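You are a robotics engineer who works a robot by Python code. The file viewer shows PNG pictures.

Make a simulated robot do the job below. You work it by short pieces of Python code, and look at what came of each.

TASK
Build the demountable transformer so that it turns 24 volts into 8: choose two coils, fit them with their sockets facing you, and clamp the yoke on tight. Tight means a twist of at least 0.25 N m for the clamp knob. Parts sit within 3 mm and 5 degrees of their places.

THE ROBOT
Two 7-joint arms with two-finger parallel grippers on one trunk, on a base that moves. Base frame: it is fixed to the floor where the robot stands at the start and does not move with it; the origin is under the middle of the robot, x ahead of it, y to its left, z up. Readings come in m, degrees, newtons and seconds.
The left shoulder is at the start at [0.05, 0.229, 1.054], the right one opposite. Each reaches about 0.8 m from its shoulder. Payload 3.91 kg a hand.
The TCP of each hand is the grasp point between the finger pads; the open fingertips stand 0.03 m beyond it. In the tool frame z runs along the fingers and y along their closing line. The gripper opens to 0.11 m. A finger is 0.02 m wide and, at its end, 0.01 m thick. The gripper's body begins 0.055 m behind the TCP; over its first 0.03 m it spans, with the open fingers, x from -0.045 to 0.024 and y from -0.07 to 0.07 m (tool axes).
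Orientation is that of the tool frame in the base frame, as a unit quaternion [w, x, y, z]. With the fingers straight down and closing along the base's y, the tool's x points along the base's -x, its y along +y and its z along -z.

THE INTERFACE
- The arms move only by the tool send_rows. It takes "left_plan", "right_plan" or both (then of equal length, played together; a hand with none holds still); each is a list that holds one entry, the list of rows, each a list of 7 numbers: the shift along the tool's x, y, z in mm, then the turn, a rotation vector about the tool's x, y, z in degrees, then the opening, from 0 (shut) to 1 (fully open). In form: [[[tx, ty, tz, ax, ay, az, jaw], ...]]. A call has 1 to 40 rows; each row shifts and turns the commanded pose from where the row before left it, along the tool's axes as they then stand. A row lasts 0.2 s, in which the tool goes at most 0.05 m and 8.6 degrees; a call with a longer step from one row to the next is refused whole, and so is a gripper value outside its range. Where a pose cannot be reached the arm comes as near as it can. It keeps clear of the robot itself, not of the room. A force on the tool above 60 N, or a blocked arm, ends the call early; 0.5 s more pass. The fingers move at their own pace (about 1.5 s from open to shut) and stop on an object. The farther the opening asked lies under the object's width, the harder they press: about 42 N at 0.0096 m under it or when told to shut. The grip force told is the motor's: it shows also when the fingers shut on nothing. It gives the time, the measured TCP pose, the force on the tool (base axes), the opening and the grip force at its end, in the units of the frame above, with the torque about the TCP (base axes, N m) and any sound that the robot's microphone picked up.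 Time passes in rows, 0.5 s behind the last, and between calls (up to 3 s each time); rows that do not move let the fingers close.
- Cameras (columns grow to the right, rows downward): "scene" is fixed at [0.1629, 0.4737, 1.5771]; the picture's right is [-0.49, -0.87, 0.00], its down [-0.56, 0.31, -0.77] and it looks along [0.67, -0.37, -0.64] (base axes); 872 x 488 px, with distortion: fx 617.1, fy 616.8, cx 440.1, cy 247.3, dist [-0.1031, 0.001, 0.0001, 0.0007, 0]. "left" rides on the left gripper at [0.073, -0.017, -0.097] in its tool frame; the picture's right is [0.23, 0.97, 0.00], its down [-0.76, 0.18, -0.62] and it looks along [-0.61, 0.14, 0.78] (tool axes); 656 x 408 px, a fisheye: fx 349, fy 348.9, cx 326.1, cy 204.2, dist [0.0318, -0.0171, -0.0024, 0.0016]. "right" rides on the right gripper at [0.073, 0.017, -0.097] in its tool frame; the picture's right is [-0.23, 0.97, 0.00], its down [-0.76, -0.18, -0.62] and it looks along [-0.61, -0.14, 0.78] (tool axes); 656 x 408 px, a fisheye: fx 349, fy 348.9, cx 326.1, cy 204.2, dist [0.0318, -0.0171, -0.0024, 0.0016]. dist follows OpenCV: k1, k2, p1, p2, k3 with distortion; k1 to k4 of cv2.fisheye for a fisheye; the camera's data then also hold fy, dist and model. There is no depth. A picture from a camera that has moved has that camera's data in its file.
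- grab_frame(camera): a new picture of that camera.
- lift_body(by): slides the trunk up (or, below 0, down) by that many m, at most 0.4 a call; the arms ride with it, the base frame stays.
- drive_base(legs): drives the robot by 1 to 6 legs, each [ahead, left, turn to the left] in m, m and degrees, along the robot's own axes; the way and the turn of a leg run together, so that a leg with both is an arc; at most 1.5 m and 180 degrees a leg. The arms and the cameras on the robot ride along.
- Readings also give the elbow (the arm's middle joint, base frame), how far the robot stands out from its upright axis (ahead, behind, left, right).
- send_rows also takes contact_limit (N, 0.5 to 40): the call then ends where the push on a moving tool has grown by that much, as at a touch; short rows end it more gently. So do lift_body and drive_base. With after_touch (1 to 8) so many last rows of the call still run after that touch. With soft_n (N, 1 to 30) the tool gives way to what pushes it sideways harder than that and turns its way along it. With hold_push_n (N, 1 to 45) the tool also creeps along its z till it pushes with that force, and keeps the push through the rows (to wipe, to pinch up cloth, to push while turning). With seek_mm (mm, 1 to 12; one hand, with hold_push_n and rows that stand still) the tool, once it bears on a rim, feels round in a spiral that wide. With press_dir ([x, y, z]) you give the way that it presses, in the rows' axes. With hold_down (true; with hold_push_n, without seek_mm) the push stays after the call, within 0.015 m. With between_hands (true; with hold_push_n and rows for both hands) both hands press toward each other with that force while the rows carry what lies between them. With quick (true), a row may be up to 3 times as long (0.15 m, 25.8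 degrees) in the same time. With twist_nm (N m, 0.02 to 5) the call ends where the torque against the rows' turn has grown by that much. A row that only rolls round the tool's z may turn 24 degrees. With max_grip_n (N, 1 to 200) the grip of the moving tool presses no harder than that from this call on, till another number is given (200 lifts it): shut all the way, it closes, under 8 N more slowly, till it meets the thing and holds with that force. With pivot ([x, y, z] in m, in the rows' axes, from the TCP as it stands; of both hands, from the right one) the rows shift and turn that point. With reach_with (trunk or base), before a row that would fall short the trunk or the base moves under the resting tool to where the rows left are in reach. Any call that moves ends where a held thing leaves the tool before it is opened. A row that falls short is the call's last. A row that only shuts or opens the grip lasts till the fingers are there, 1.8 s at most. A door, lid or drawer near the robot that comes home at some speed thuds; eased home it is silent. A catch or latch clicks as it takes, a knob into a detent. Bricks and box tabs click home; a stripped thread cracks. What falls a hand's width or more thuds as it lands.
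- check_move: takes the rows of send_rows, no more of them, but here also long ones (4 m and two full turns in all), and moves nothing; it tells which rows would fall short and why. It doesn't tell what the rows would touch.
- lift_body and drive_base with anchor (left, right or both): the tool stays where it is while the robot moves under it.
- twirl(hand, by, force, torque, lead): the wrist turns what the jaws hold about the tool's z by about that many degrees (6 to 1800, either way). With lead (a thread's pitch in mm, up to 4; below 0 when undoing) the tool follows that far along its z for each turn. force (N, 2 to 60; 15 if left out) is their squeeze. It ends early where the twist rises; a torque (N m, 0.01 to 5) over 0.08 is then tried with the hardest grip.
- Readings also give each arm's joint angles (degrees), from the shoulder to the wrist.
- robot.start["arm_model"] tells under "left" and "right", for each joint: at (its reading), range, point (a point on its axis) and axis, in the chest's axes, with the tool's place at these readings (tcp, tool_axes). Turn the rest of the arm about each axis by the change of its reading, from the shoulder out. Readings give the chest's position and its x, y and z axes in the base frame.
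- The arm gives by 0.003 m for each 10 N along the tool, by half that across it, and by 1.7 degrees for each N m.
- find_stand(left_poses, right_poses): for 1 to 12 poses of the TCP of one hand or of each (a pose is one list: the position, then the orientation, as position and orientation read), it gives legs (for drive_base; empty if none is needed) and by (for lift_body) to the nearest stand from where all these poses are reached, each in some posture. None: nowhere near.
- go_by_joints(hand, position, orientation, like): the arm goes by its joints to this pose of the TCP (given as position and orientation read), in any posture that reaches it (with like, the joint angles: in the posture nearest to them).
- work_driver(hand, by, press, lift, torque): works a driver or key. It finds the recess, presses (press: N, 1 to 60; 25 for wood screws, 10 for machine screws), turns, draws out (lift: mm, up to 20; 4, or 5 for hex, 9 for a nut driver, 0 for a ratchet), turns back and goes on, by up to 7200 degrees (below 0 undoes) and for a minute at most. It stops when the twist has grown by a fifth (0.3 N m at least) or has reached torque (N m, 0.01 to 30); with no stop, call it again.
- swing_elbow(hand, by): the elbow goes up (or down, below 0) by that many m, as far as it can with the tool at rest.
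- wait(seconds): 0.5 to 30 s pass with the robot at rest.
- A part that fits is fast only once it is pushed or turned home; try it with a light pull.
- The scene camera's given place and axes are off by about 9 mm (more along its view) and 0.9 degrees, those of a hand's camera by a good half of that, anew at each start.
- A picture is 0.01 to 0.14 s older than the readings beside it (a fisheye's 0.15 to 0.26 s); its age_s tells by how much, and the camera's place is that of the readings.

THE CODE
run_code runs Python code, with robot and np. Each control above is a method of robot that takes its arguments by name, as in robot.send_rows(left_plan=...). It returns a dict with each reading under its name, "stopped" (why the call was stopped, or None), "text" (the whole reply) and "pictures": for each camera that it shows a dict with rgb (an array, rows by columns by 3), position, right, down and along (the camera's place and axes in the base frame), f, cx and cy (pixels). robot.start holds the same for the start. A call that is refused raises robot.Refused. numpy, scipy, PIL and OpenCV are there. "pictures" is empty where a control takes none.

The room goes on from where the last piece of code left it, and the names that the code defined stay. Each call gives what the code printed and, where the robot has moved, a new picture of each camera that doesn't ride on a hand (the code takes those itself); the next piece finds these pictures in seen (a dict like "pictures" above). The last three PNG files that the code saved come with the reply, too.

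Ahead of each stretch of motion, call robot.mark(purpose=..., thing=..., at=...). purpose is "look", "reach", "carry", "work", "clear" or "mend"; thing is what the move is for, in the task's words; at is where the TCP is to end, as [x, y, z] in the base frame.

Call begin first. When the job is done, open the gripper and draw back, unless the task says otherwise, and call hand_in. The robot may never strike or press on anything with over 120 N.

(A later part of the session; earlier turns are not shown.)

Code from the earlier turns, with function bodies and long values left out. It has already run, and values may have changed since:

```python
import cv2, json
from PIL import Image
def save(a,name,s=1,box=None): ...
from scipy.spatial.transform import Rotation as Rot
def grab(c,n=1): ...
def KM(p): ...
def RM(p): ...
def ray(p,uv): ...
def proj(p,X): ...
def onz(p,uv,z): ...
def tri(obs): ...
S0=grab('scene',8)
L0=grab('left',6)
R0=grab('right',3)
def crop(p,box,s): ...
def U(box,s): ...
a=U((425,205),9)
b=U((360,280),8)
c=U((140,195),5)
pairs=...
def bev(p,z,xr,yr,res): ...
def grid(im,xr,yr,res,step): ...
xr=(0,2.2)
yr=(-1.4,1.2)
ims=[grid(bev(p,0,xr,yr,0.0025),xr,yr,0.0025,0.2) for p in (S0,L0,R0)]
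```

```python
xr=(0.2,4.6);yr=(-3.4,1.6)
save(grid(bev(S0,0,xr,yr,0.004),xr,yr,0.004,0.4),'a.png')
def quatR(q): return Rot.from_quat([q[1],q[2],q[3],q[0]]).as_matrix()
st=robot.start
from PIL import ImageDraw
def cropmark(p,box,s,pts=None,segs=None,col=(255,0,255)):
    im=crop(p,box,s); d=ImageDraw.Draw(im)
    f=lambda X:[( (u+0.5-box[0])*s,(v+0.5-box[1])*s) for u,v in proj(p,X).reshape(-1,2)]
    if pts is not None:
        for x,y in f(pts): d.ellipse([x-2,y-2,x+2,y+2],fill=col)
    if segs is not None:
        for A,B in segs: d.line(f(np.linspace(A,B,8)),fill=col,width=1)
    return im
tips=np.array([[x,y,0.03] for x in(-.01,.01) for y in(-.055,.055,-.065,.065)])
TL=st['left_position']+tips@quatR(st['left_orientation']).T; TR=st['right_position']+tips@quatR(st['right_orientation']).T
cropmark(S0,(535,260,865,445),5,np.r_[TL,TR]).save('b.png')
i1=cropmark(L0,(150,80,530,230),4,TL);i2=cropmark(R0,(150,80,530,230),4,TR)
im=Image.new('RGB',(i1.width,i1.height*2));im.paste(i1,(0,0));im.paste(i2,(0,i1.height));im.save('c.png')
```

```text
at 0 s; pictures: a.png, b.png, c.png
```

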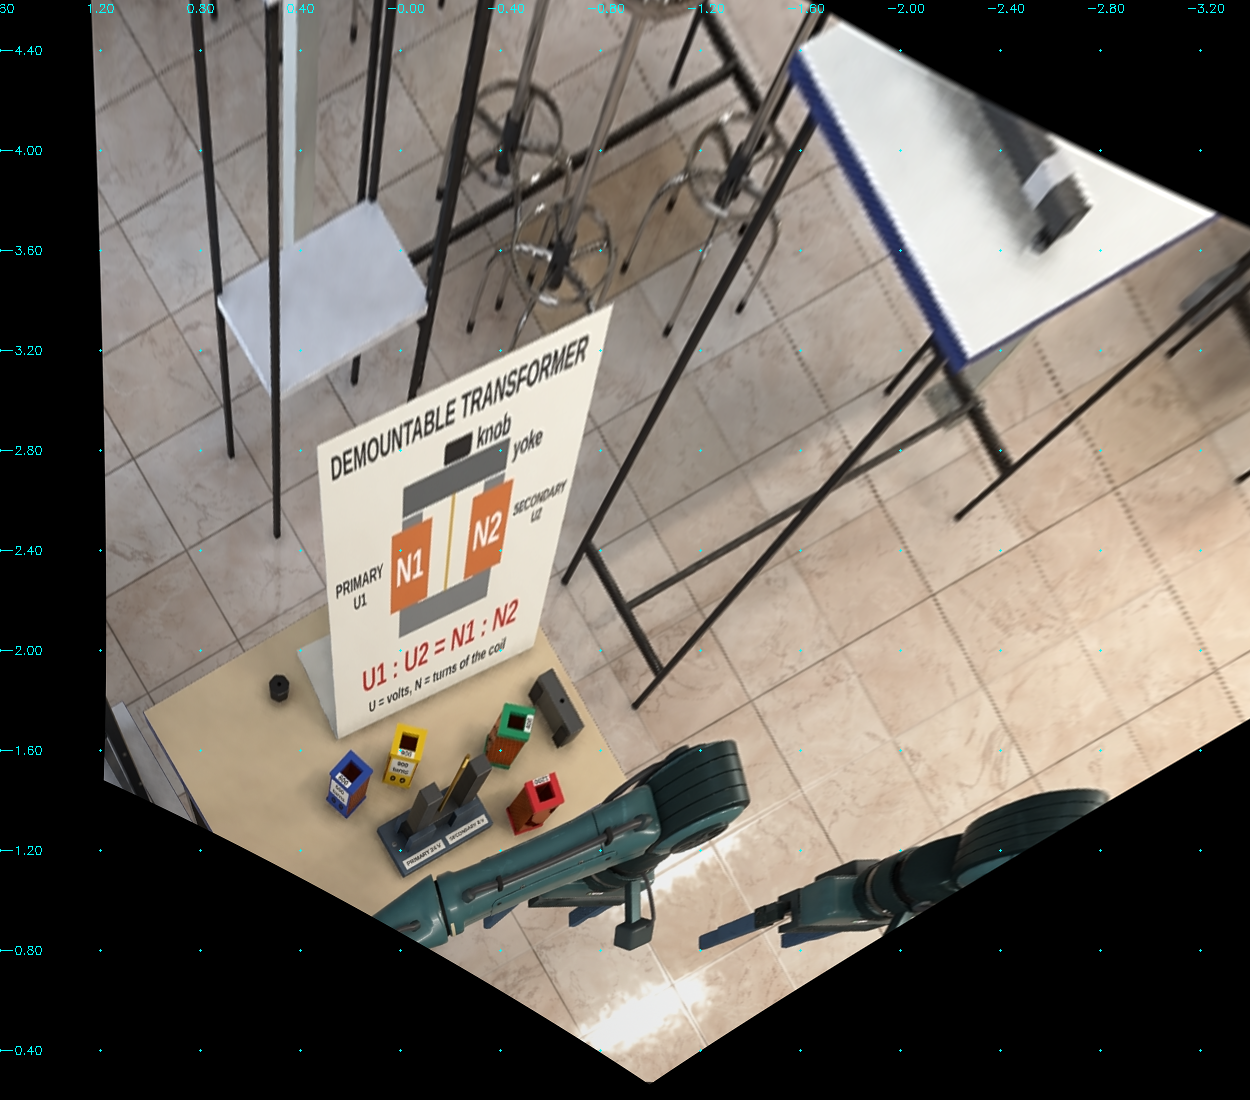

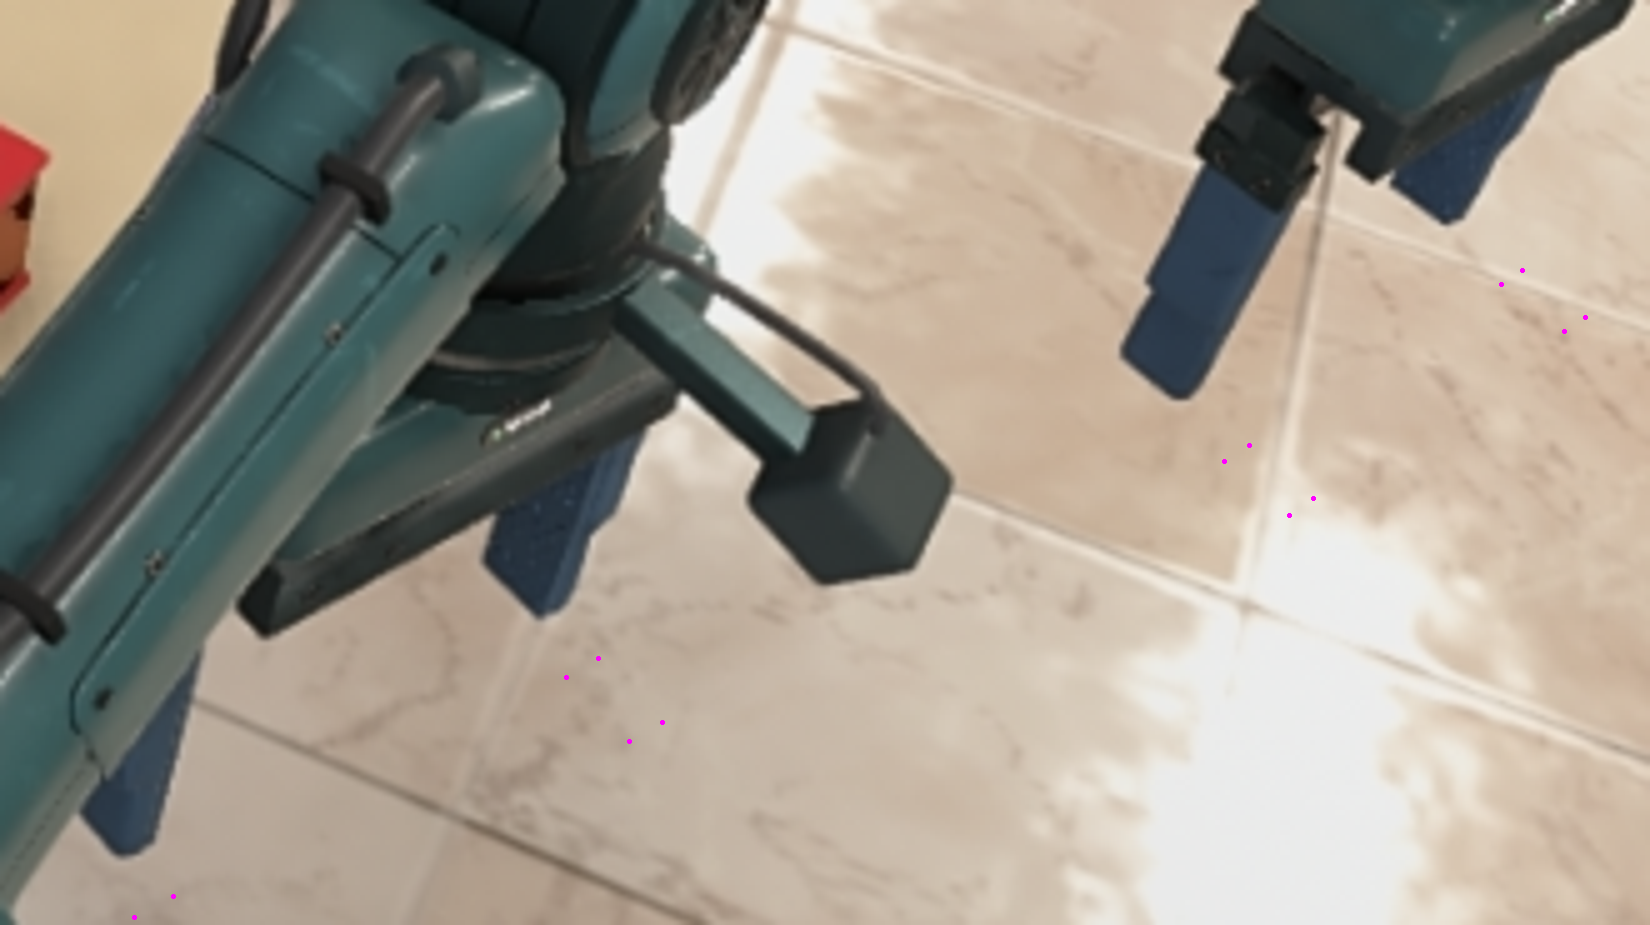

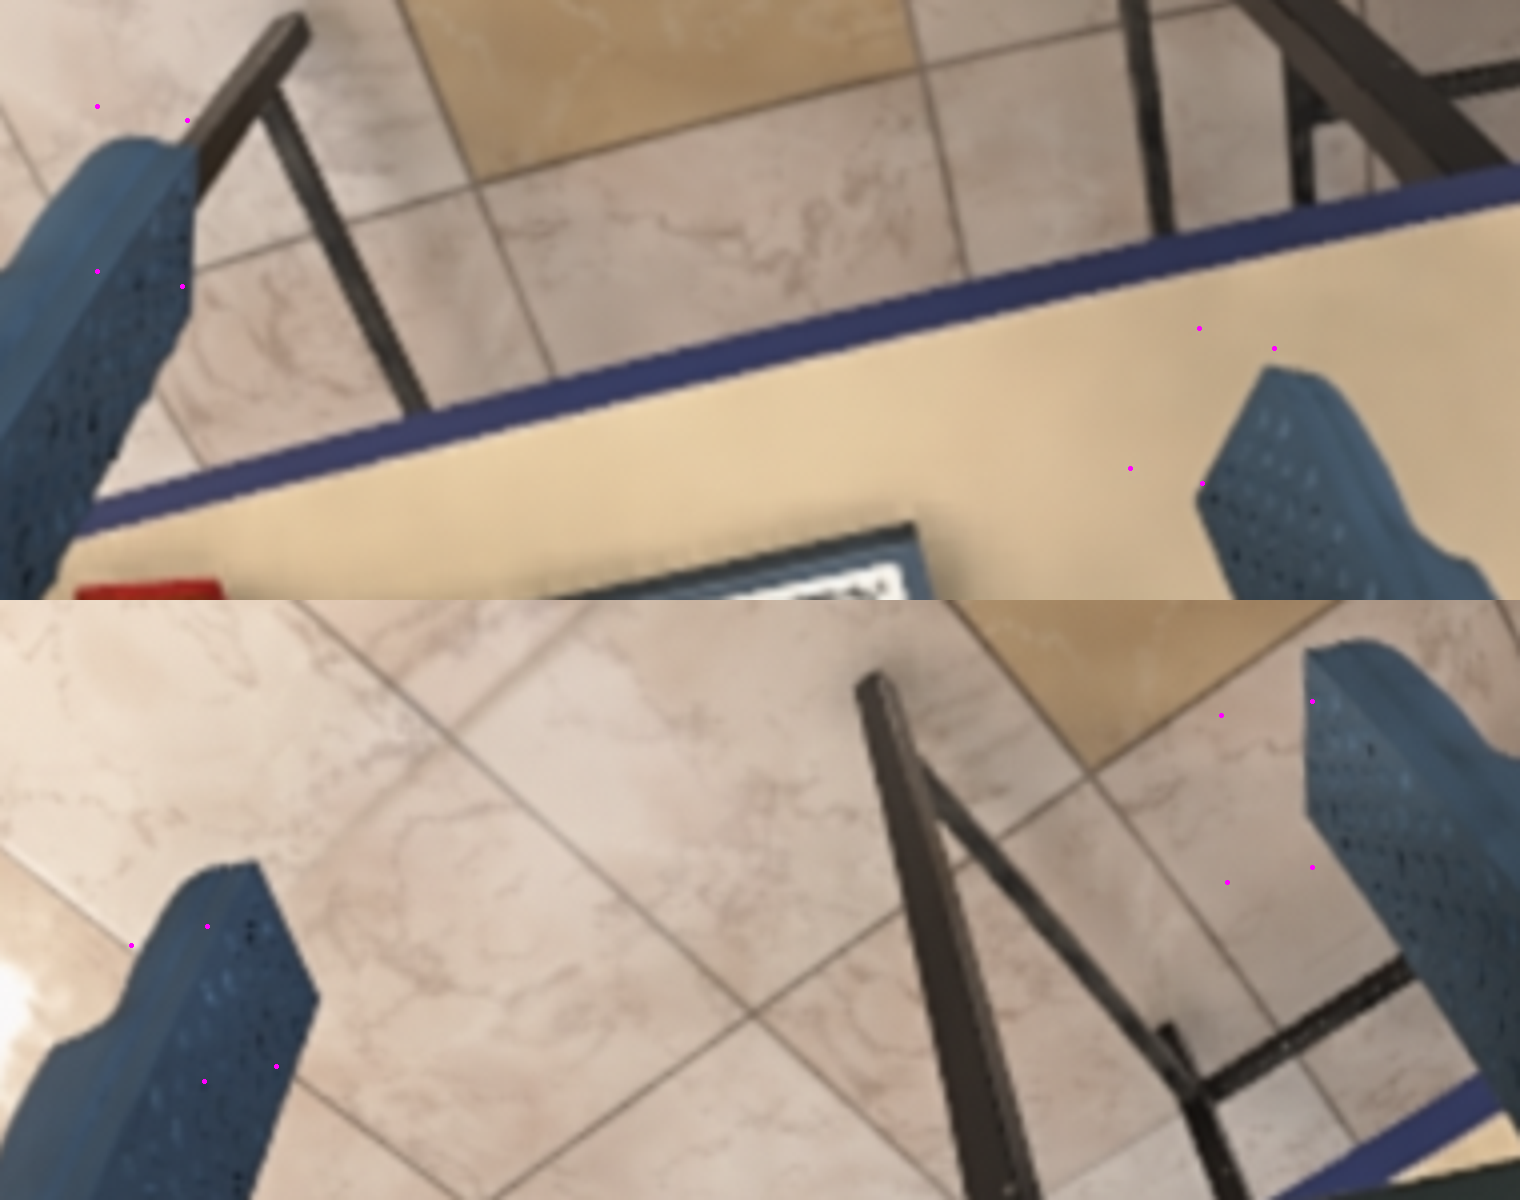

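```python
from scipy.optimize import least_squares
from scipy.ndimage import map_coordinates, gaussian_filter
def tag(p,name,r=None):
    p['name']=name
    if name!='scene':
        p['tp']=np.array(r[name+'_position']); p['tR']=quatR(r[name+'_orientation']); p['w']=r[name+'_gripper_width']
    return p
tag(S0,'scene');tag(L0,'left',st);tag(R0,'right',st)
def corr(p,C):
    d=C[p['name']]; R=RM(p); u,_,vt=np.linalg.svd(R); R=u@vt
    q=dict(p); q['position']=p['position']+R@d[:3]; R2=R@Rot.from_rotvec(d[3:]).as_matrix()
    q['right'],q['down'],q['along']=R2.T; return q
for p in (L0,R0): print(p['tR'].T@(p['position']-p['tp']), '\n',p['tR'].T@RM(p))
h=U((150,80),4); s5=U((535,260),5)
fing=[(L0,L0,(1,-1),h(196,147)),(L0,L0,(-1,-1),h(190,313)),(L0,L0,(1,1),h(1268,365)),(L0,L0,(-1,1),h(1196,497)),
(R0,R0,(1,-1),h(257,261)),(R0,R0,(-1,-1),h(320,397)),(R0,R0,(1,1),h(1305,50)),(R0,R0,(-1,1),h(1306,215)),
(S0,L0,(-1,-1),s5(484,560)),(S0,L0,(1,-1),s5(541,619)),(S0,R0,(1,-1),s5(1447,225))]
fl=[]
def addfl(p,pts,res,x1,y1):
    for cc,r in pts: fl.append((p,proj(p,[x1-r*res,y1-cc*res,0])))
addfl(S0,[(203,581),(119,627),(156,494),(287,536),(193,356),(143,262),(944,666),(989,744),(1022,623),(975,541),(897,583),(1100,579),(1052,497),(1179,535),(928,457),(677,985),(710,866)],0.004,4.6,1.6)
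addfl(R0,[(467,524),(323,602),(607,449),(750,372),(686,591),(906,657),(765,733),(543,668)],0.0025,2.2,1.2)
addfl(L0,[(467,516),(324,596),(753,355),(833,497)],0.0025,2.2,1.2)
def R2(a): return np.array([[np.cos(a),-np.sin(a)],[np.sin(a),np.cos(a)]])
for p,uv in fl:
    X=onz(p,uv,0); print(p['name'],(R2(np.radians(28.5)).T@(X[:2]-[0.89,0.03]))/0.405)
```

```text
[ 0.0731 -0.0158 -0.0973] 
 [[ 0.2277 -0.7609 -0.6077]
 [ 0.9738  0.1781  0.1419]
 [ 0.0003 -0.624   0.7815]]
[ 0.0721  0.0164 -0.0972] 
 [[-0.2291 -0.7623 -0.6053]
 [ 0.9733 -0.1785 -0.1435]
 [ 0.0014 -0.6221  0.7829]]
scene [3.9002 0.0124]
scene [3.8969 0.9581]
scene [4.8768 0.0104]
scene [ 3.8949 -0.9286]
scene [ 5.9001 -0.9609]
scene [ 6.9515 -0.9698]
scene [-0.3298 -6.0177]
scene [-1.2188 -6.0407]
scene [-0.3242 -6.8971]
scene [ 0.6089 -6.8755]
scene [ 0.612  -6.0008]
scene [-0.31   -7.7812]
scene [ 0.6279 -7.751 ]
scene [-0.3005 -8.674 ]
scene [ 1.5594 -6.8634]
scene [-1.84   -2.1978]
scene [-0.9628 -3.0448]
right [0.0032 0.0054]
right [0.0042 1.0162]
right [-0.0022 -0.9749]
right [-0.0057 -1.9773]
right [-1.0053 -0.9852]
right [-2.0115 -1.9841]
right [-2.0085 -0.9955]
right [-1.0019  0.0173]
left [ 0.0464 -0.0179]
left [0.0337 0.9933]
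left [ 0.0774 -2.0434]
left [-0.9285 -2.0592]
at 0 s; pictures: none, as the robot has not moved
```

```python
OBS={}
def ob(name,p,uv,sig=0.5): OBS.setdefault(name,[]).append((p,np.array(uv,float),sig))
for k,(u,v) in pairs.items(): ob(k,S0,u); ob(k,L0,v)
fo=[('f0',17,25),('f1',18,26),('f2',20,27),('f3',15,22)]
for n,i,j in fo: ob(n,*fl[i],0.7); ob(n,*fl[j],0.7)
LEV=[['plate near-left top','plate near-right top','plate far-left top','screw','lab1','lab2','lab3','lab4'],['red top NL','red top NR','red top FL'],['red bot NL','red bot NR'],['leg top NL','leg top NR']]
VERT=[('red top NL','red bot NL'),('red top NR','red bot NR')]
FLOOR=['f0','f1','f2','f3']
CAMS=['scene','left','right']
def BA(C0=None,verbose=True):
    names=list(OBS); C0=C0 or {k:np.zeros(6) for k in CAMS}
    X0=[onz(corr(OBS[n][0][0],C0),OBS[n][0][1],0) if n in FLOOR else tri([(corr(p,C0),uv) for p,uv,s in OBS[n]])[0] for n in names]
    x0=np.r_[np.concatenate([C0[k] for k in CAMS]),[0.01,0.0,0.03],np.ravel(X0)]
    def un(x): return {k:x[6*i:6*i+6] for i,k in enumerate(CAMS)},x[18:21],dict(zip(names,x[21:].reshape(-1,3)))
    def f(x):
        C,ft,X=un(x); cache={}
        def cp(p):
            if id(p) not in cache: cache[id(p)]=corr(p,C)
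            return cache[id(p)]
        r=[]
        for n in names:
            for p,uv,s in OBS[n]: r+=list((proj(cp(p),X[n])-uv)/s)
        for p,hnd,(sx,sy),uv in fing:
            W=hnd['tp']+hnd['tR']@np.array([sx*ft[0],sy*(hnd['w']/2+ft[1]),ft[2]]); r+=list((proj(cp(p),W)-uv)/(0.8 if p['name']=='scene' else 1.5))
        for g in LEV:
            z=np.array([X[n][2] for n in g]); r+=list((z-z.mean())/0.0004)
        for A,B in VERT: r+=list((X[A]-X[B])[:2]/0.0004)
        for n in FLOOR: r.append(X[n][2]/0.002)
        r+=list(C['scene']/[.009,.009,.014,.016,.016,.016])
        for k in CAMS[1:]: r+=list(C[k]/[.005,.005,.007,.009,.009,.009])
        r+=list((ft-[0.01,0,0.03])/[0.001,0.0005,0.001])
        return np.array(r)
    s=least_squares(f,x0,x_scale=0.01,loss='soft_l1',f_scale=2)
    C,ft,X=un(s.x); sd=np.sqrt(np.diag(np.linalg.inv(s.jac.T@s.jac)))
    if verbose:
        print('cost',2*s.cost,len(s.fun)-len(x0),'ft',ft)
        for i,k in enumerate(CAMS): print(k,C[k][:3]*1000,np.degrees(C[k][3:]),'sd',np.round(sd[6*i:6*i+3]*1000,1),np.round(np.degrees(sd[6*i+3:6*i+6]),2))
        for i,n in enumerate(names): print(n,X[n],np.round(sd[21+3*i:24+3*i]*1000,1))
    return C,X
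C,X=BA()
```

```text
cost 37.66675335158975 64 ft [0.0094 0.0002 0.0298]
scene [  1.5413   6.3695 -23.471 ] [-0.9363  0.8732  0.6403] sd [2.6 4.  6.2] [0.3  0.26 0.18]
left [-4.0468 -4.1897  8.0566] [-0.0128 -0.2485  0.2948] sd [0.8 1.  1.5] [0.31 0.25 0.18]
right [-7.3917  5.1592  4.316 ] [-0.7148  0.1201 -0.3675] sd [0.8 1.1 1.7] [0.32 0.25 0.2 ]
plate near-left top [0.5873 0.2383 0.8046] [3.1 2.1 4. ]
plate near-right top [0.6836 0.0644 0.8046] [4.1 1.6 4.1]
plate far-left top [0.6792 0.2897 0.8046] [4.1 2.8 4.1]
screw [0.6481 0.2585 0.8047] [3.7 2.4 4. ]
lab1 [0.5976 0.2352 0.8048] [3.2 2.1 4. ]
lab2 [0.6141 0.2438 0.8048] [3.3 2.2 4. ]
lab3 [0.6399 0.1582 0.8048] [3.6 1.7 4.1]
lab4 [0.6865 0.0738 0.8047] [4.2 1.6 4.1]
red top NL [0.6672 0.0155 0.8561] [4.2 1.7 4.2]
red top NR [ 0.6847 -0.0378  0.8563] [4.4 2.1 4.2]
red top FL [0.7209 0.0326 0.8562] [4.9 1.8 4.2]
red bot NL [0.6672 0.0155 0.7938] [4.3 1.8 4.9]
red bot NR [ 0.6846 -0.0379  0.7938] [4.5 2.2 4.9]
leg top NL [0.6462 0.2288 0.9079] [3.4 1.9 3.2]
leg top NR [0.6581 0.205  0.9081] [3.6 1.7 3.2]
f0 [ 0.909   0.0242 -0.0002] [7.4 5.2 2. ]
f1 [ 0.7109  0.3815 -0.    ] [6.7 5.3 2. ]
f2 [ 1.3032 -0.6883 -0.0001] [10.6  8.2  2. ]
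f3 [ 0.5836 -1.0864  0.0002] [6.7 8.4 2. ]
at 0 s; pictures: none, as the robot has not moved
```

```python
Sc=corr(S0,C); Lc=corr(L0,C); Rc=corr(R0,C)
TH=np.radians(29.0); NV=np.array([np.cos(TH),np.sin(TH),0]); TV=np.array([-np.sin(TH),np.cos(TH),0]); ZV=np.array([0,0,1.])
def nt(X): X=np.array(X); return np.stack([X@NV,X@TV,X@ZV],-1)
def W(n,t,z): return n*NV+t*TV+z*ZV
ZT=0.795
def quad(name,p,uvs,z):
    Q=onz(p,uvs,z); e=np.roll(Q,-1,0)-Q
    print(name,'ctr',Q.mean(0),'nt',nt(Q.mean(0)),'len',np.linalg.norm(e,axis=1),'ang',np.round(np.degrees(np.arctan2(e[:,1],e[:,0])),1)); return Q
quad('red',Sc,[a(903,932),a(1080,772),a(836,632),a(657,793)],0.856)
quad('redhole',Sc,[a(890,862),a(980,778),a(853,705),a(760,785)],0.856)
quad('green',Sc,[a(190,593),a(463,533),a(370,356),a(102,412)],0.856)
quad('greenhole',Sc,[a(232,532),a(378,502),a(330,410),a(183,440)],0.856)
quad('legL',Sc,[b(442,550),b(530,450),b(393,386),b(303,487)],0.908)
quad('legR',Sc,[b(716,212),b(793,123),b(663,70),b(583,157)],0.908)
def height(p,uvb,uvt,zb):
    B=onz(p,uvb,zb); hs=np.linspace(0,0.4,2001); e=np.linalg.norm(proj(p,B+hs[:,None]*ZV)-uvt,axis=1); return B,hs[e.argmin()],e.min()
print('yoke h',height(Sc,a(742,480),a(757,380),ZT),height(Sc,a(812,405),a(822,305),ZT),height(Sc,a(735,493),a(745,395),ZT))
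for z in (0.821,0.83):
    quad('yoke',Sc,[a(757,380),a(822,305),a(315,115),a(245,185)],z); print(onz(Sc,a(532,241),z))
print('leg h',height(Sc,b(442,550),b(450,795),0.908))
hs=np.linspace(-.1,.1,2001)
B=onz(Sc,b(442,550),0.908); print('leg bottom',hs[np.linalg.norm(proj(Sc,B+hs[:,None]*ZV)-b(450,795),axis=1).argmin()])
print('sign',nt(onz(Sc,[(284,336),(433,212),(213,290)],ZT)))
print('table',nt(onz(Sc,[(49,400),(580,254),(430,202)],ZT)),nt(onz(Lc,[(579,120),(172,213),(350,163)],ZT)))
crop(S0,(180,295,230,345),20).save('a.png')
```

```text
red ctr [ 0.703  -0.0026  0.856 ] nt [ 0.6136 -0.3431  0.856 ] len [0.0553 0.0566 0.0571 0.055 ] ang [ -72.8   17.7  108.9 -160.4]
redhole ctr [ 0.7025 -0.0027  0.856 ] nt [ 0.6131 -0.3429  0.856 ] len [0.0288 0.0292 0.0287 0.0298] ang [ -71.6   18.   107.3 -162.2]
green ctr [0.8313 0.047  0.856 ] nt [ 0.7499 -0.362   0.856 ] len [0.056  0.0553 0.0567 0.0555] ang [-102.5  -13.    77.4  167.7]
greenhole ctr [0.8317 0.0469 0.856 ] nt [ 0.7501 -0.3622  0.856 ] len [0.03   0.0287 0.0308 0.0286] ang [-103.4  -12.7   76.8  168.8]
legL ctr [0.6654 0.2237 0.908 ] nt [ 0.6904 -0.1269  0.908 ] len [0.0278 0.0295 0.0285 0.0292] ang [ -63.4   28.5  117.4 -150. ]
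legR ctr [0.7116 0.1395 0.908 ] nt [ 0.69   -0.2229  0.908 ] len [0.028  0.0289 0.0282 0.0291] ang [ -62.9   29.7  116.6 -150.1]
yoke h (array([ 0.8369, -0.073 ,  0.795 ]), np.float64(0.0284), np.float64(0.5785876672318337)) (array([ 0.8492, -0.1001,  0.795 ]), np.float64(0.0284), np.float64(0.08014844247818216)) (array([ 0.8343, -0.0693,  0.795 ]), np.float64(0.027800000000000002), np.float64(0.06467847525158744))
yoke ctr [ 0.9001 -0.059   0.821 ] nt [ 0.7587 -0.488   0.821 ] len [0.0293 0.1254 0.0295 0.1252] ang [ -63.5   28.3  117.  -151.6]
[ 0.9008 -0.0599  0.821 ]
yoke ctr [ 0.8913 -0.0526  0.83  ] nt [ 0.754  -0.4781  0.83  ] len [0.0289 0.1239 0.0292 0.1237] ang [ -63.5   28.3  117.  -151.6]
[ 0.8919 -0.0536  0.83  ]
leg h (array([0.6464, 0.229 , 0.908 ]), np.float64(0.0), np.float64(30.641322181384858))
leg bottom -0.0712
sign [[ 0.9329 -0.0988  0.795 ]
 [ 0.8929 -0.5198  0.795 ]
 [ 1.1202 -0.1143  0.795 ]]
table [[ 1.1681  0.2051  0.795 ]
 [ 0.5791 -0.5524  0.795 ]
 [ 0.9165 -0.5463  0.795 ]] [[ 0.5606  0.2053  0.795 ]
 [ 0.5589 -0.3456  0.795 ]
 [ 0.5515 -0.0941  0.795 ]]
at 0 s; pictures: a.png
```

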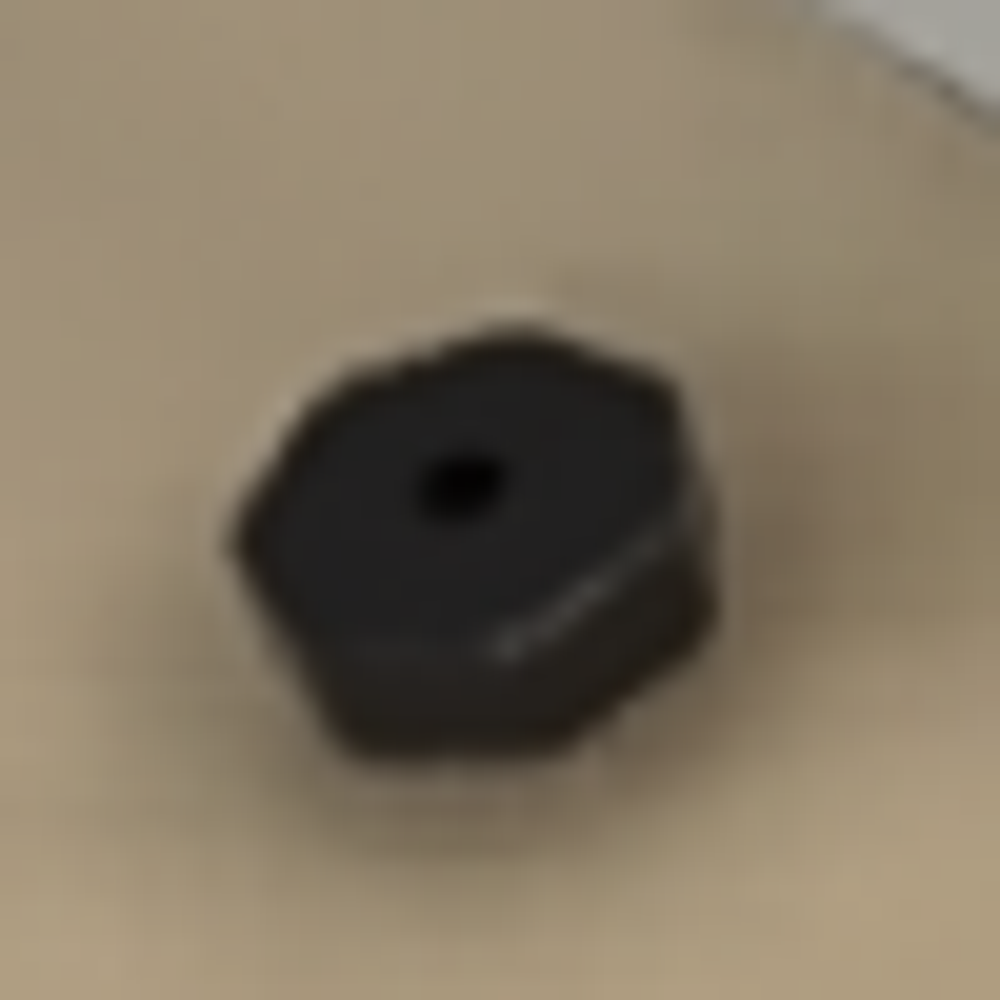

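```python
k=U((180,295),20)
print('knob h',height(Sc,k(555,765),k(505,652),ZT),height(Sc,k(345,762),k(305,645),ZT))
for z in (0.81,0.815): 
    print(z,onz(Sc,k(462,487),z),nt(onz(Sc,k(462,487),z)))
Q=onz(Sc,[k(505,652),k(700,510),k(678,380),k(520,318),k(345,375),k(225,540),k(305,645)],0.813); d=Q-onz(Sc,k(462,487),0.813); print(np.linalg.norm(d,axis=1),np.degrees(np.arctan2(d[:,1],d[:,0])))
# sign apex: on the plane of its left side
A0=onz(Sc,(284,336),ZT);B0=onz(Sc,(433,212),ZT)
def f(x): return np.r_[proj(Sc,x)-(191,178),proj(Sc,x+B0-A0)-(370.5,77)]
s=least_squares(f,A0+[0.08,0.04,0.25]); print('apex',s.x,nt(s.x),s.fun)
# wrist size in the scene picture
Wp=st['left_position']+np.array([0,0,0.19])
segs=[]
for rr in (0.04,0.05,0.06):
    ang=np.linspace(0,2*np.pi,25); pts=Wp+rr*(np.outer(np.cos(ang),Sc['right'])+np.outer(np.sin(ang),Sc['down'])); segs+=list(zip(pts[:-1],pts[1:]))
cropmark(Sc,(480,130,872,440),4,[Wp,st['right_position']+np.array([0,0,0.19])],segs).save('a.png')
def down(yaw):  # yaw: heading of the tool's +x (camera side), degrees
    y=np.radians(yaw); x=np.array([np.cos(y),np.sin(y),0]); z=np.array([0,0,-1.]); return np.c_[x,np.cross(z,x),z]
def Rq(R): q=Rot.from_matrix(R).as_quat(); return [q[3],q[0],q[1],q[2]]
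def pose(P,yaw): return [float(v) for v in list(P)+Rq(down(yaw))]
KN=onz(Sc,k(462,487),0.813)
r=robot.find_stand(left_poses=[pose([KN[0],KN[1],0.83],119),pose([0.6885,0.1816,0.97],119)],right_poses=[pose([0.703,-0.003,0.856],108),pose([0.665,0.224,1.0],-61),pose([0.8315,0.047,0.856],167),pose([0.897,-0.057,0.83],208)])
print(r['text'])
```

```text
knob h (array([0.9366, 0.4795, 0.795 ]), np.float64(0.0148), np.float64(0.3410196190856052)) (array([0.946 , 0.4956, 0.795 ]), np.float64(0.0148), np.float64(0.2862438876360681))
0.81 [0.9572 0.4785 0.81  ] [ 1.0692 -0.0456  0.81  ]
0.815 [0.952  0.4785 0.815 ] [ 1.0646 -0.043   0.815 ]
[0.0208 0.0218 0.0201 0.0198 0.0192 0.0201 0.0201] [ 175.6974 -126.5131  -81.1933  -28.8586   17.4232   78.1876  124.5897]
apex [1.0051 0.4233 1.0552] [ 1.0843 -0.1171  1.0552] [-0.1536 -0.2681  0.1865  0.3427]
legs: [[0.375, 0.075, 0.0]]
by: -0.1
at 0 s; pictures: scene, a.png
```

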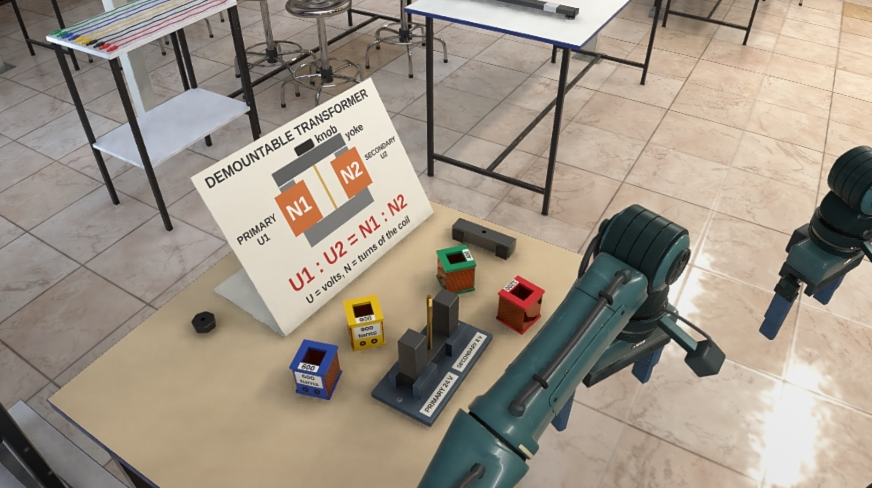

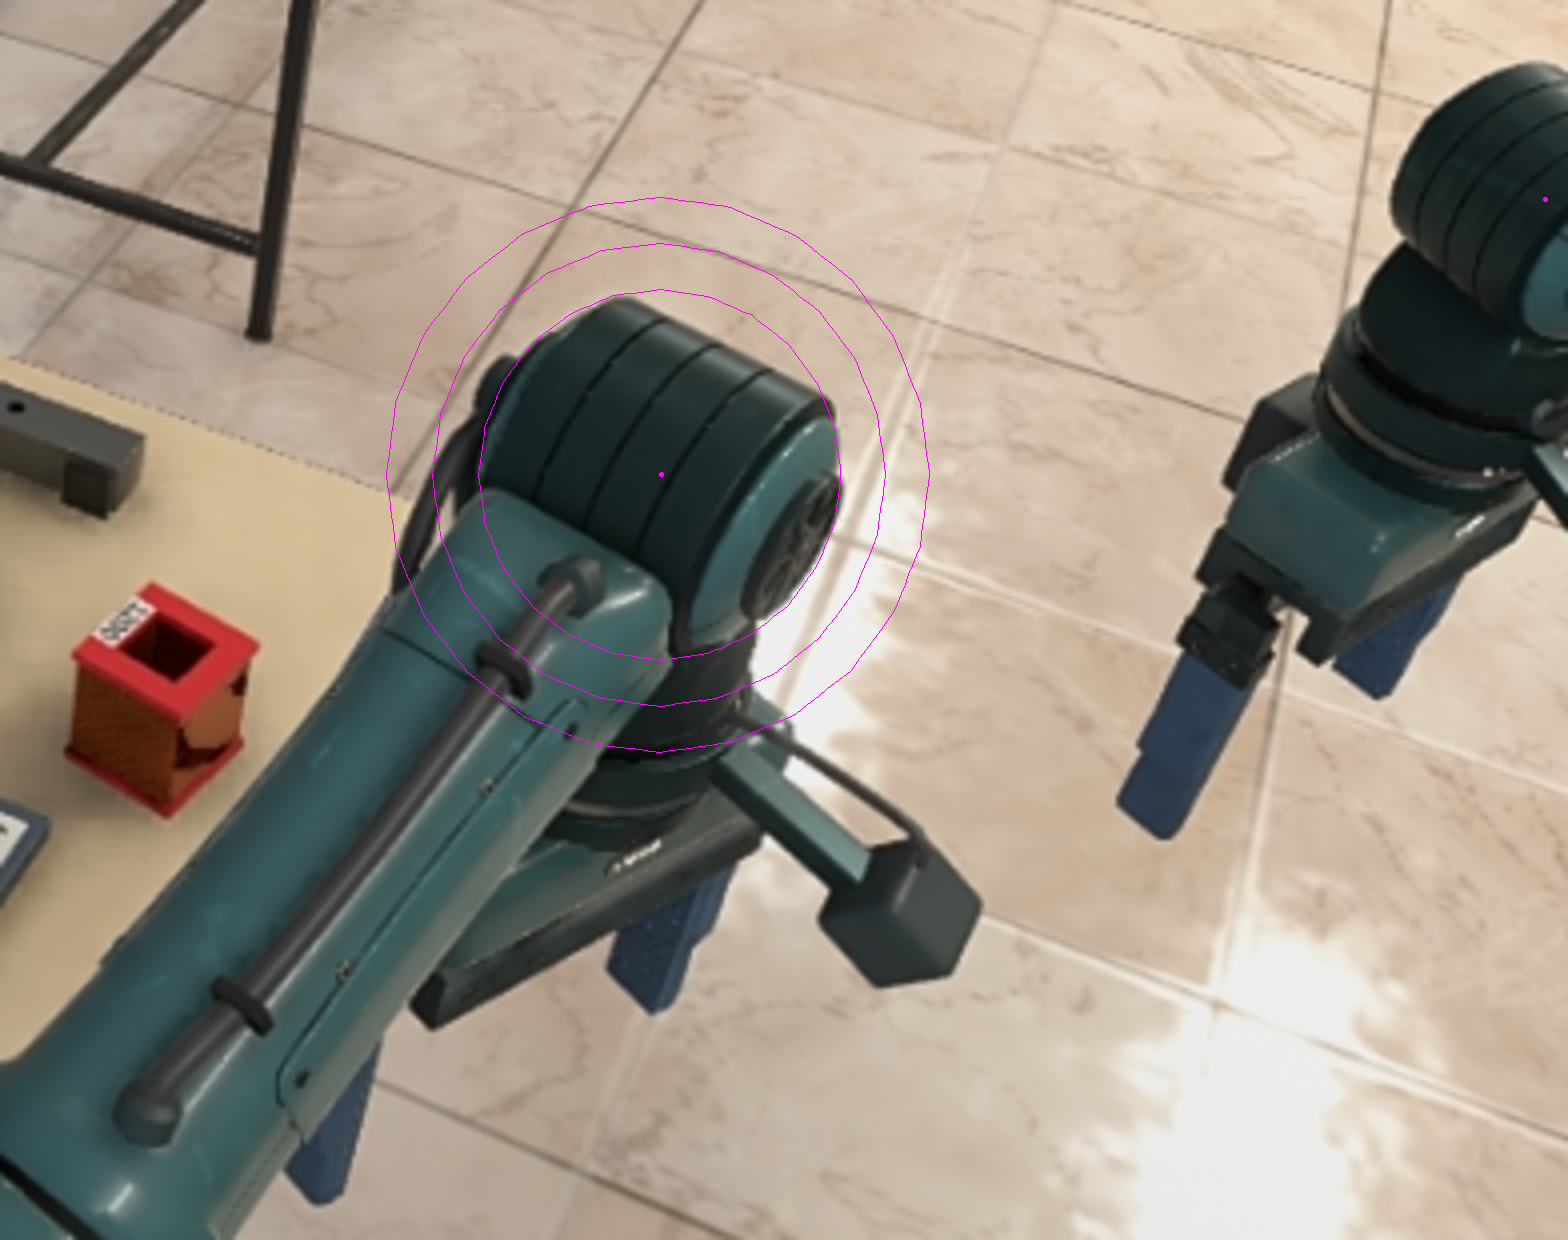

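```python
AM=robot.start['arm_model']
def fk(hand,q):
    m=AM[hand]; R=np.eye(3); t=np.zeros(3); pts=[]
    for i in range(7):
        p=np.array(m['point'][i]); ax=np.array(m['axis'][i]); ax=ax/np.linalg.norm(ax)
        pts.append(R@p+t)
        Ri=Rot.from_rotvec(ax*np.radians(q[i]-m['at'][i])).as_matrix()
        t=t+R@(p-Ri@p); R=R@Ri
    return R@np.array(m['tcp'])+t, R@np.array(m['tool_axes']).T, np.array(pts)
for e in (2,10,20,30,40,50,60,90,120,144):
    q=list(AM['left']['at']); q[3]=e; _,_,pts=fk('left',q); print(e,np.linalg.norm(pts[5]-pts[1]))
ROD=W(0.6902,-0.175,0)
hs=np.linspace(0.8,1.0,2001)
for uv in (b(553,128),b(558,545)):
    e=np.linalg.norm(proj(Sc,ROD+hs[:,None]*ZV)-uv,axis=1); print('rod z',hs[e.argmin()],e.min())
def row(P0,R0_,P1,R1,j):
    return [float(v) for v in np.r_[R0_.T@(np.array(P1)-P0)*1000,np.degrees(Rot.from_matrix(R0_.T@R1).as_rotvec()),j]]
def chk(hand,P0,R0_,wps,off=np.zeros(3)):
    rows=[];P=np.array(P0);R=R0_
    for Pn,yaw in wps:
        Pn=np.array(Pn)-off; Rn=down(yaw) if np.isscalar(yaw) else yaw; rows.append(row(P,R,Pn,Rn,1)); P,R=Pn,Rn
    r=robot.check_move(**{hand+'_plan':[rows]}); print(r['text']); return r
for base in ([0.36,0.03,0],[0.38,0.04,0]):
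    r=chk('left',L0['tp'],L0['tR'],[([0.75,0.5,0.98],150),([0.957,0.4785,0.88],119),([0.957,0.4785,0.826],119)],np.array(base))
print(r.keys())
```

```text
2 0.6105932663554204
10 0.6111523151947885
20 0.6076662289616882
30 0.5995566918690086
40 0.586885474327093
50 0.5697490990007591
60 0.5482781145277285
90 0.4596511170087332
120 0.3397275884477522
144 0.2267182850857517
rod z 0.9531000000000001 0.24251421667606432
rod z 0.8368 0.43285531571440033
every row is in reach
every row is in reach
dict_keys(['stopped', 'text', 'every row is in reach', 'pictures'])
at 0 s; pictures: scene
```

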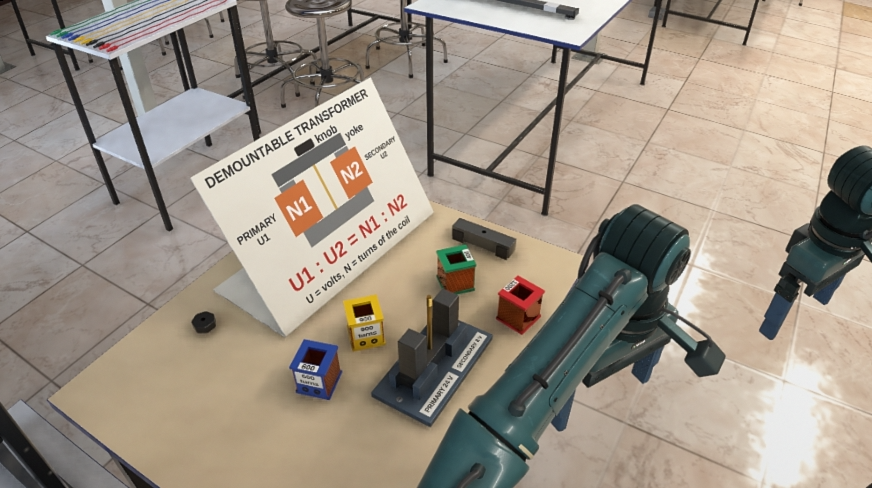

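```python
base=np.array([0.36,0.035,0])
LEGL=np.array([0.6654,0.2237,0.908]);LEGR=np.array([0.7116,0.1395,0.908])
r=chk('left',L0['tp'],L0['tR'],[([0.72,0.55,0.98],130),([0.957,0.4785,0.88],119),([0.957,0.4785,0.826],119),([0.9,0.46,0.95],119),([0.6885,0.1816,1.0],150),([0.6885,0.1816,0.96],150)],base)
r=chk('right',R0['tp'],R0['tR'],[([0.703,-0.003,0.93],108),([0.703,-0.003,0.86],108),([0.703,-0.003,0.99],60),([0.62,0.12,1.0],0),([0.665,0.224,1.0],-61),([0.665,0.224,0.905],-61),([0.665,0.224,1.0],-61),([0.8315,0.047,0.95],-13),([0.8315,0.047,0.86],-13),([0.8315,0.047,0.99],-13),([0.7116,0.1395,1.0],-61),([0.7116,0.1395,0.905],-61),([0.7116,0.1395,0.96],-61),([0.897,-0.057,0.92],28),([0.897,-0.057,0.83],28),([0.897,-0.057,0.99],28),([0.6885,0.1816,1.0],-61)],base)
```

```text
every row is in reach
right hand would fall short: row 5, 6, 7, 8, 9, 10, 11, 12, 13, 14, 15, 16, 17 (row 5: the arm would meet the other arm; short by 0.105 m and 56.0 degrees; the last pose is in reach with the trunk moved by 0.1 m; with reach_with the robot looks for a place from which the rows are in reach)
at 0 s; pictures: scene
```

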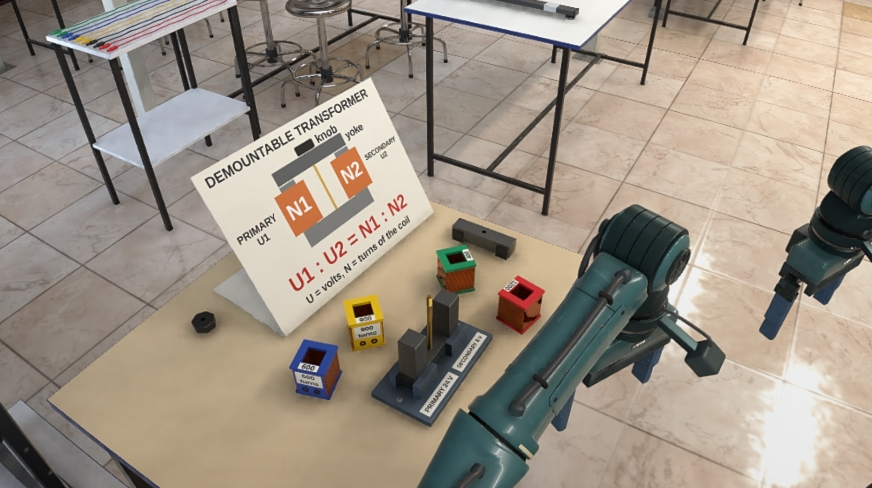

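```python
def mkrows(P0,R0_,wps,off=np.zeros(3)):
    rows=[];P=np.array(P0);R=R0_
    for Pn,yaw in wps:
        Pn=np.array(Pn)-off; Rn=down(yaw) if np.isscalar(yaw) else yaw; rows.append(row(P,R,Pn,Rn,1)); P,R=Pn,Rn
    return rows
rw=[([0.703,-0.003,0.93],108),([0.703,-0.003,0.86],108),([0.703,-0.003,0.99],60),([0.62,0.12,1.0],0),([0.665,0.224,1.0],-61),([0.665,0.224,0.905],-61),([0.665,0.224,1.0],-61),([0.8315,0.047,0.95],-13),([0.8315,0.047,0.86],-13),([0.8315,0.047,0.99],-13),([0.7116,0.1395,1.0],-61),([0.7116,0.1395,0.905],-61),([0.7116,0.1395,0.96],-61),([0.897,-0.057,0.92],28),([0.897,-0.057,0.83],28),([0.897,-0.057,0.99],28),([0.6885,0.1816,1.0],-61)]
rr=mkrows(R0['tp'],R0['tR'],rw,base); ll=mkrows(L0['tp'],L0['tR'],[([0.72,0.55,0.98],130)]*len(rw),base)
print(robot.check_move(left_plan=[ll],right_plan=[rr])['text'])
```

```text
every row is in reach
at 0 s; pictures: scene
```

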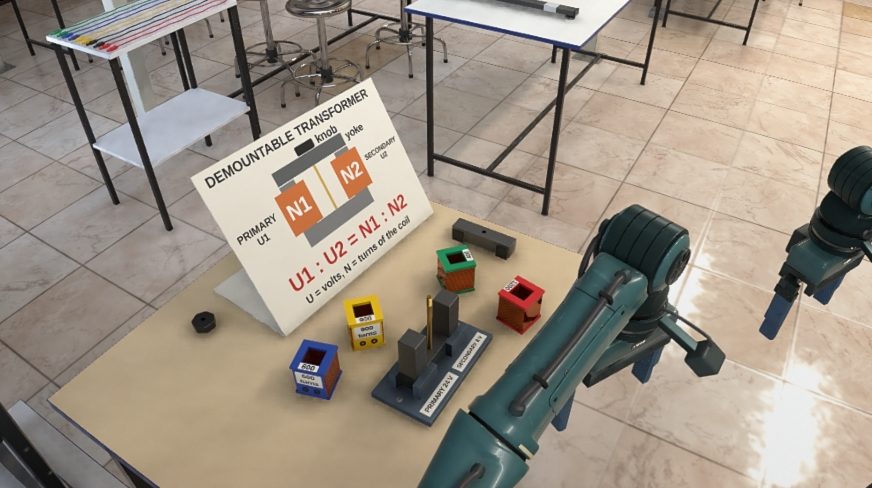

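```python
robot.mark(purpose='reach',thing='1200-turn coil',at=[0.728,-0.16,1.03])
last=robot.drive_base(legs=[[0.26,0.025,0]])
print(last['text'])
def snap(c,n=4):
    return tag(grab(c,n),c,last)
S1=snap('scene');L1=snap('left');R1=snap('right')
save(L1['rgb'],'a.png',2);save(R1['rgb'],'b.png',2)
print(robot.grab_frame(camera='left')['text'])
```

```text
time: 2.1
left_position: [0.6564, 0.1523, 1.0511]
left_orientation: [0.0, 0.002, 1.0, 0.0]
left_contact_force: [-0.3, 0.2, -0.7]
left_ft_torque: [0.02, 0.01, 0.0]
left_gripper_width: 0.1102
left_grasp_force: 0.1
left_joint angles: [100.1, 34.0, -66.9, 104.4, 106.7, -115.2, 76.0]
left_elbow: [0.5761, 0.4118, 1.1034]
right_position: [0.6262, -0.1736, 1.0301]
right_orientation: [-0.002, 0.002, 1.0, 0.0]
right_contact_force: [-0.8, -0.2, 0.3]
right_ft_torque: [-0.02, -0.03, 0.0]
right_gripper_width: 0.1102
right_grasp_force: 0.0
right_joint angles: [96.4, 47.9, -64.3, 115.4, -71.7, 115.2, -107.4]
right_elbow: [0.5276, -0.4241, 1.0898]
trunk travel left (down, up): [-0.274, 0.229]
robot x, y, heading: [0.2583, 0.0254, -0.4]
stands out: [0.441, 0.295, 0.455, 0.515]
chest position: [0.2609, 0.0249, 1.0537]
chest axes: [[1.0, -0.0055, -0.0002], [0.0055, 1.0, 0.0], [0.0002, 0.0, 1.0]]
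taken
at 2 s; pictures: scene, a.png, b.png
```

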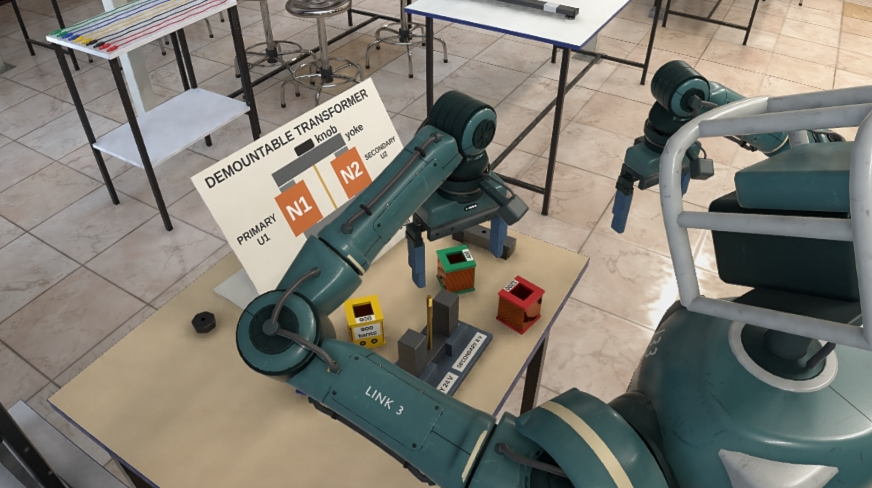

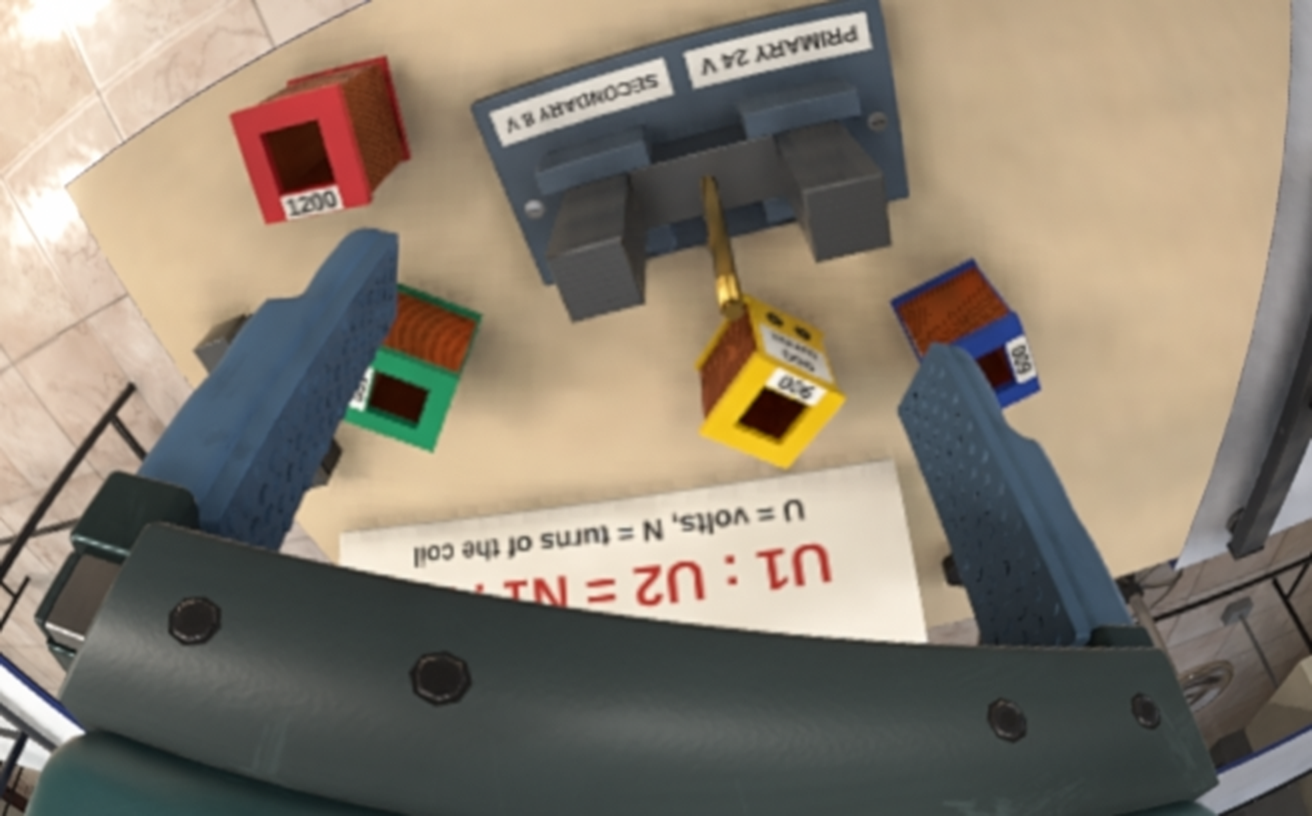

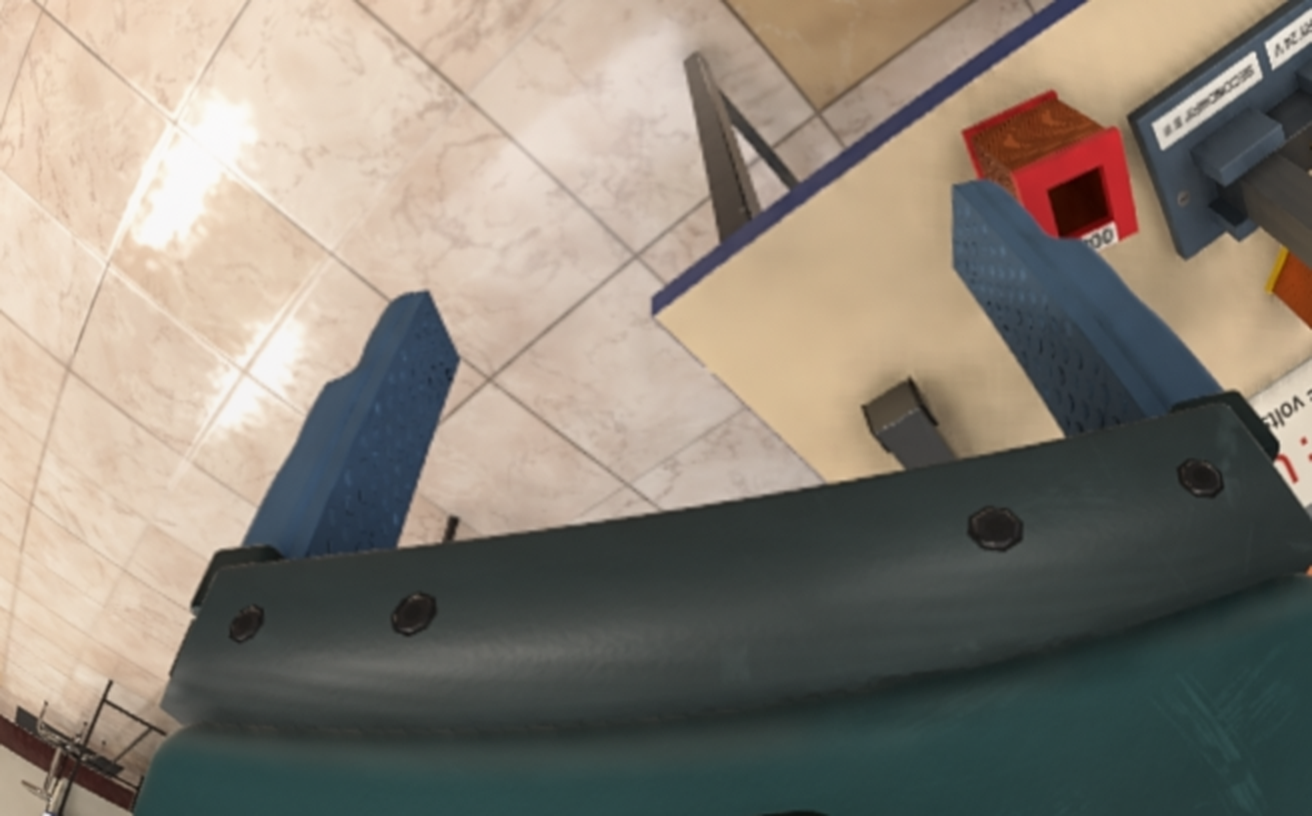

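```python
for z in (1.05,0.95,0.78,0.4,0.25):
    Q=onz(Sc,[(612,398),(630,375),(650,335),(570,390),(525,408)],z); print(z,(Q-[0.26,0.025,0])[:,:2].round(3).tolist(),nt(Q)[:,0].round(3))
crop(L1,(225,0,465,170),6).save('a.png')
crop(L1,(105,15,255,235),6).save('b.png')
crop(R1,(420,0,656,240),5).save('c.png')
```

```text
1.05 [[0.117, 0.112], [0.13, 0.074], [0.16, 0.014], [0.148, 0.143], [0.154, 0.197]] [0.396 0.389 0.387 0.438 0.47 ]
0.95 [[0.161, 0.047], [0.176, 0.003], [0.212, -0.068], [0.197, 0.085], [0.205, 0.149]] [0.403 0.394 0.392 0.453 0.491]
0.78 [[0.235, -0.063], [0.254, -0.118], [0.3, -0.209], [0.281, -0.015], [0.291, 0.066]] [0.415 0.404 0.4   0.478 0.526]
0.4 [[0.4, -0.308], [0.428, -0.39], [0.496, -0.523], [0.469, -0.238], [0.482, -0.118]] [0.441 0.425 0.42  0.534 0.604]
0.25 [[0.466, -0.404], [0.497, -0.497], [0.573, -0.647], [0.543, -0.326], [0.558, -0.191]] [0.451 0.433 0.427 0.556 0.635]
at 2 s; pictures: a.png, b.png, c.png
```

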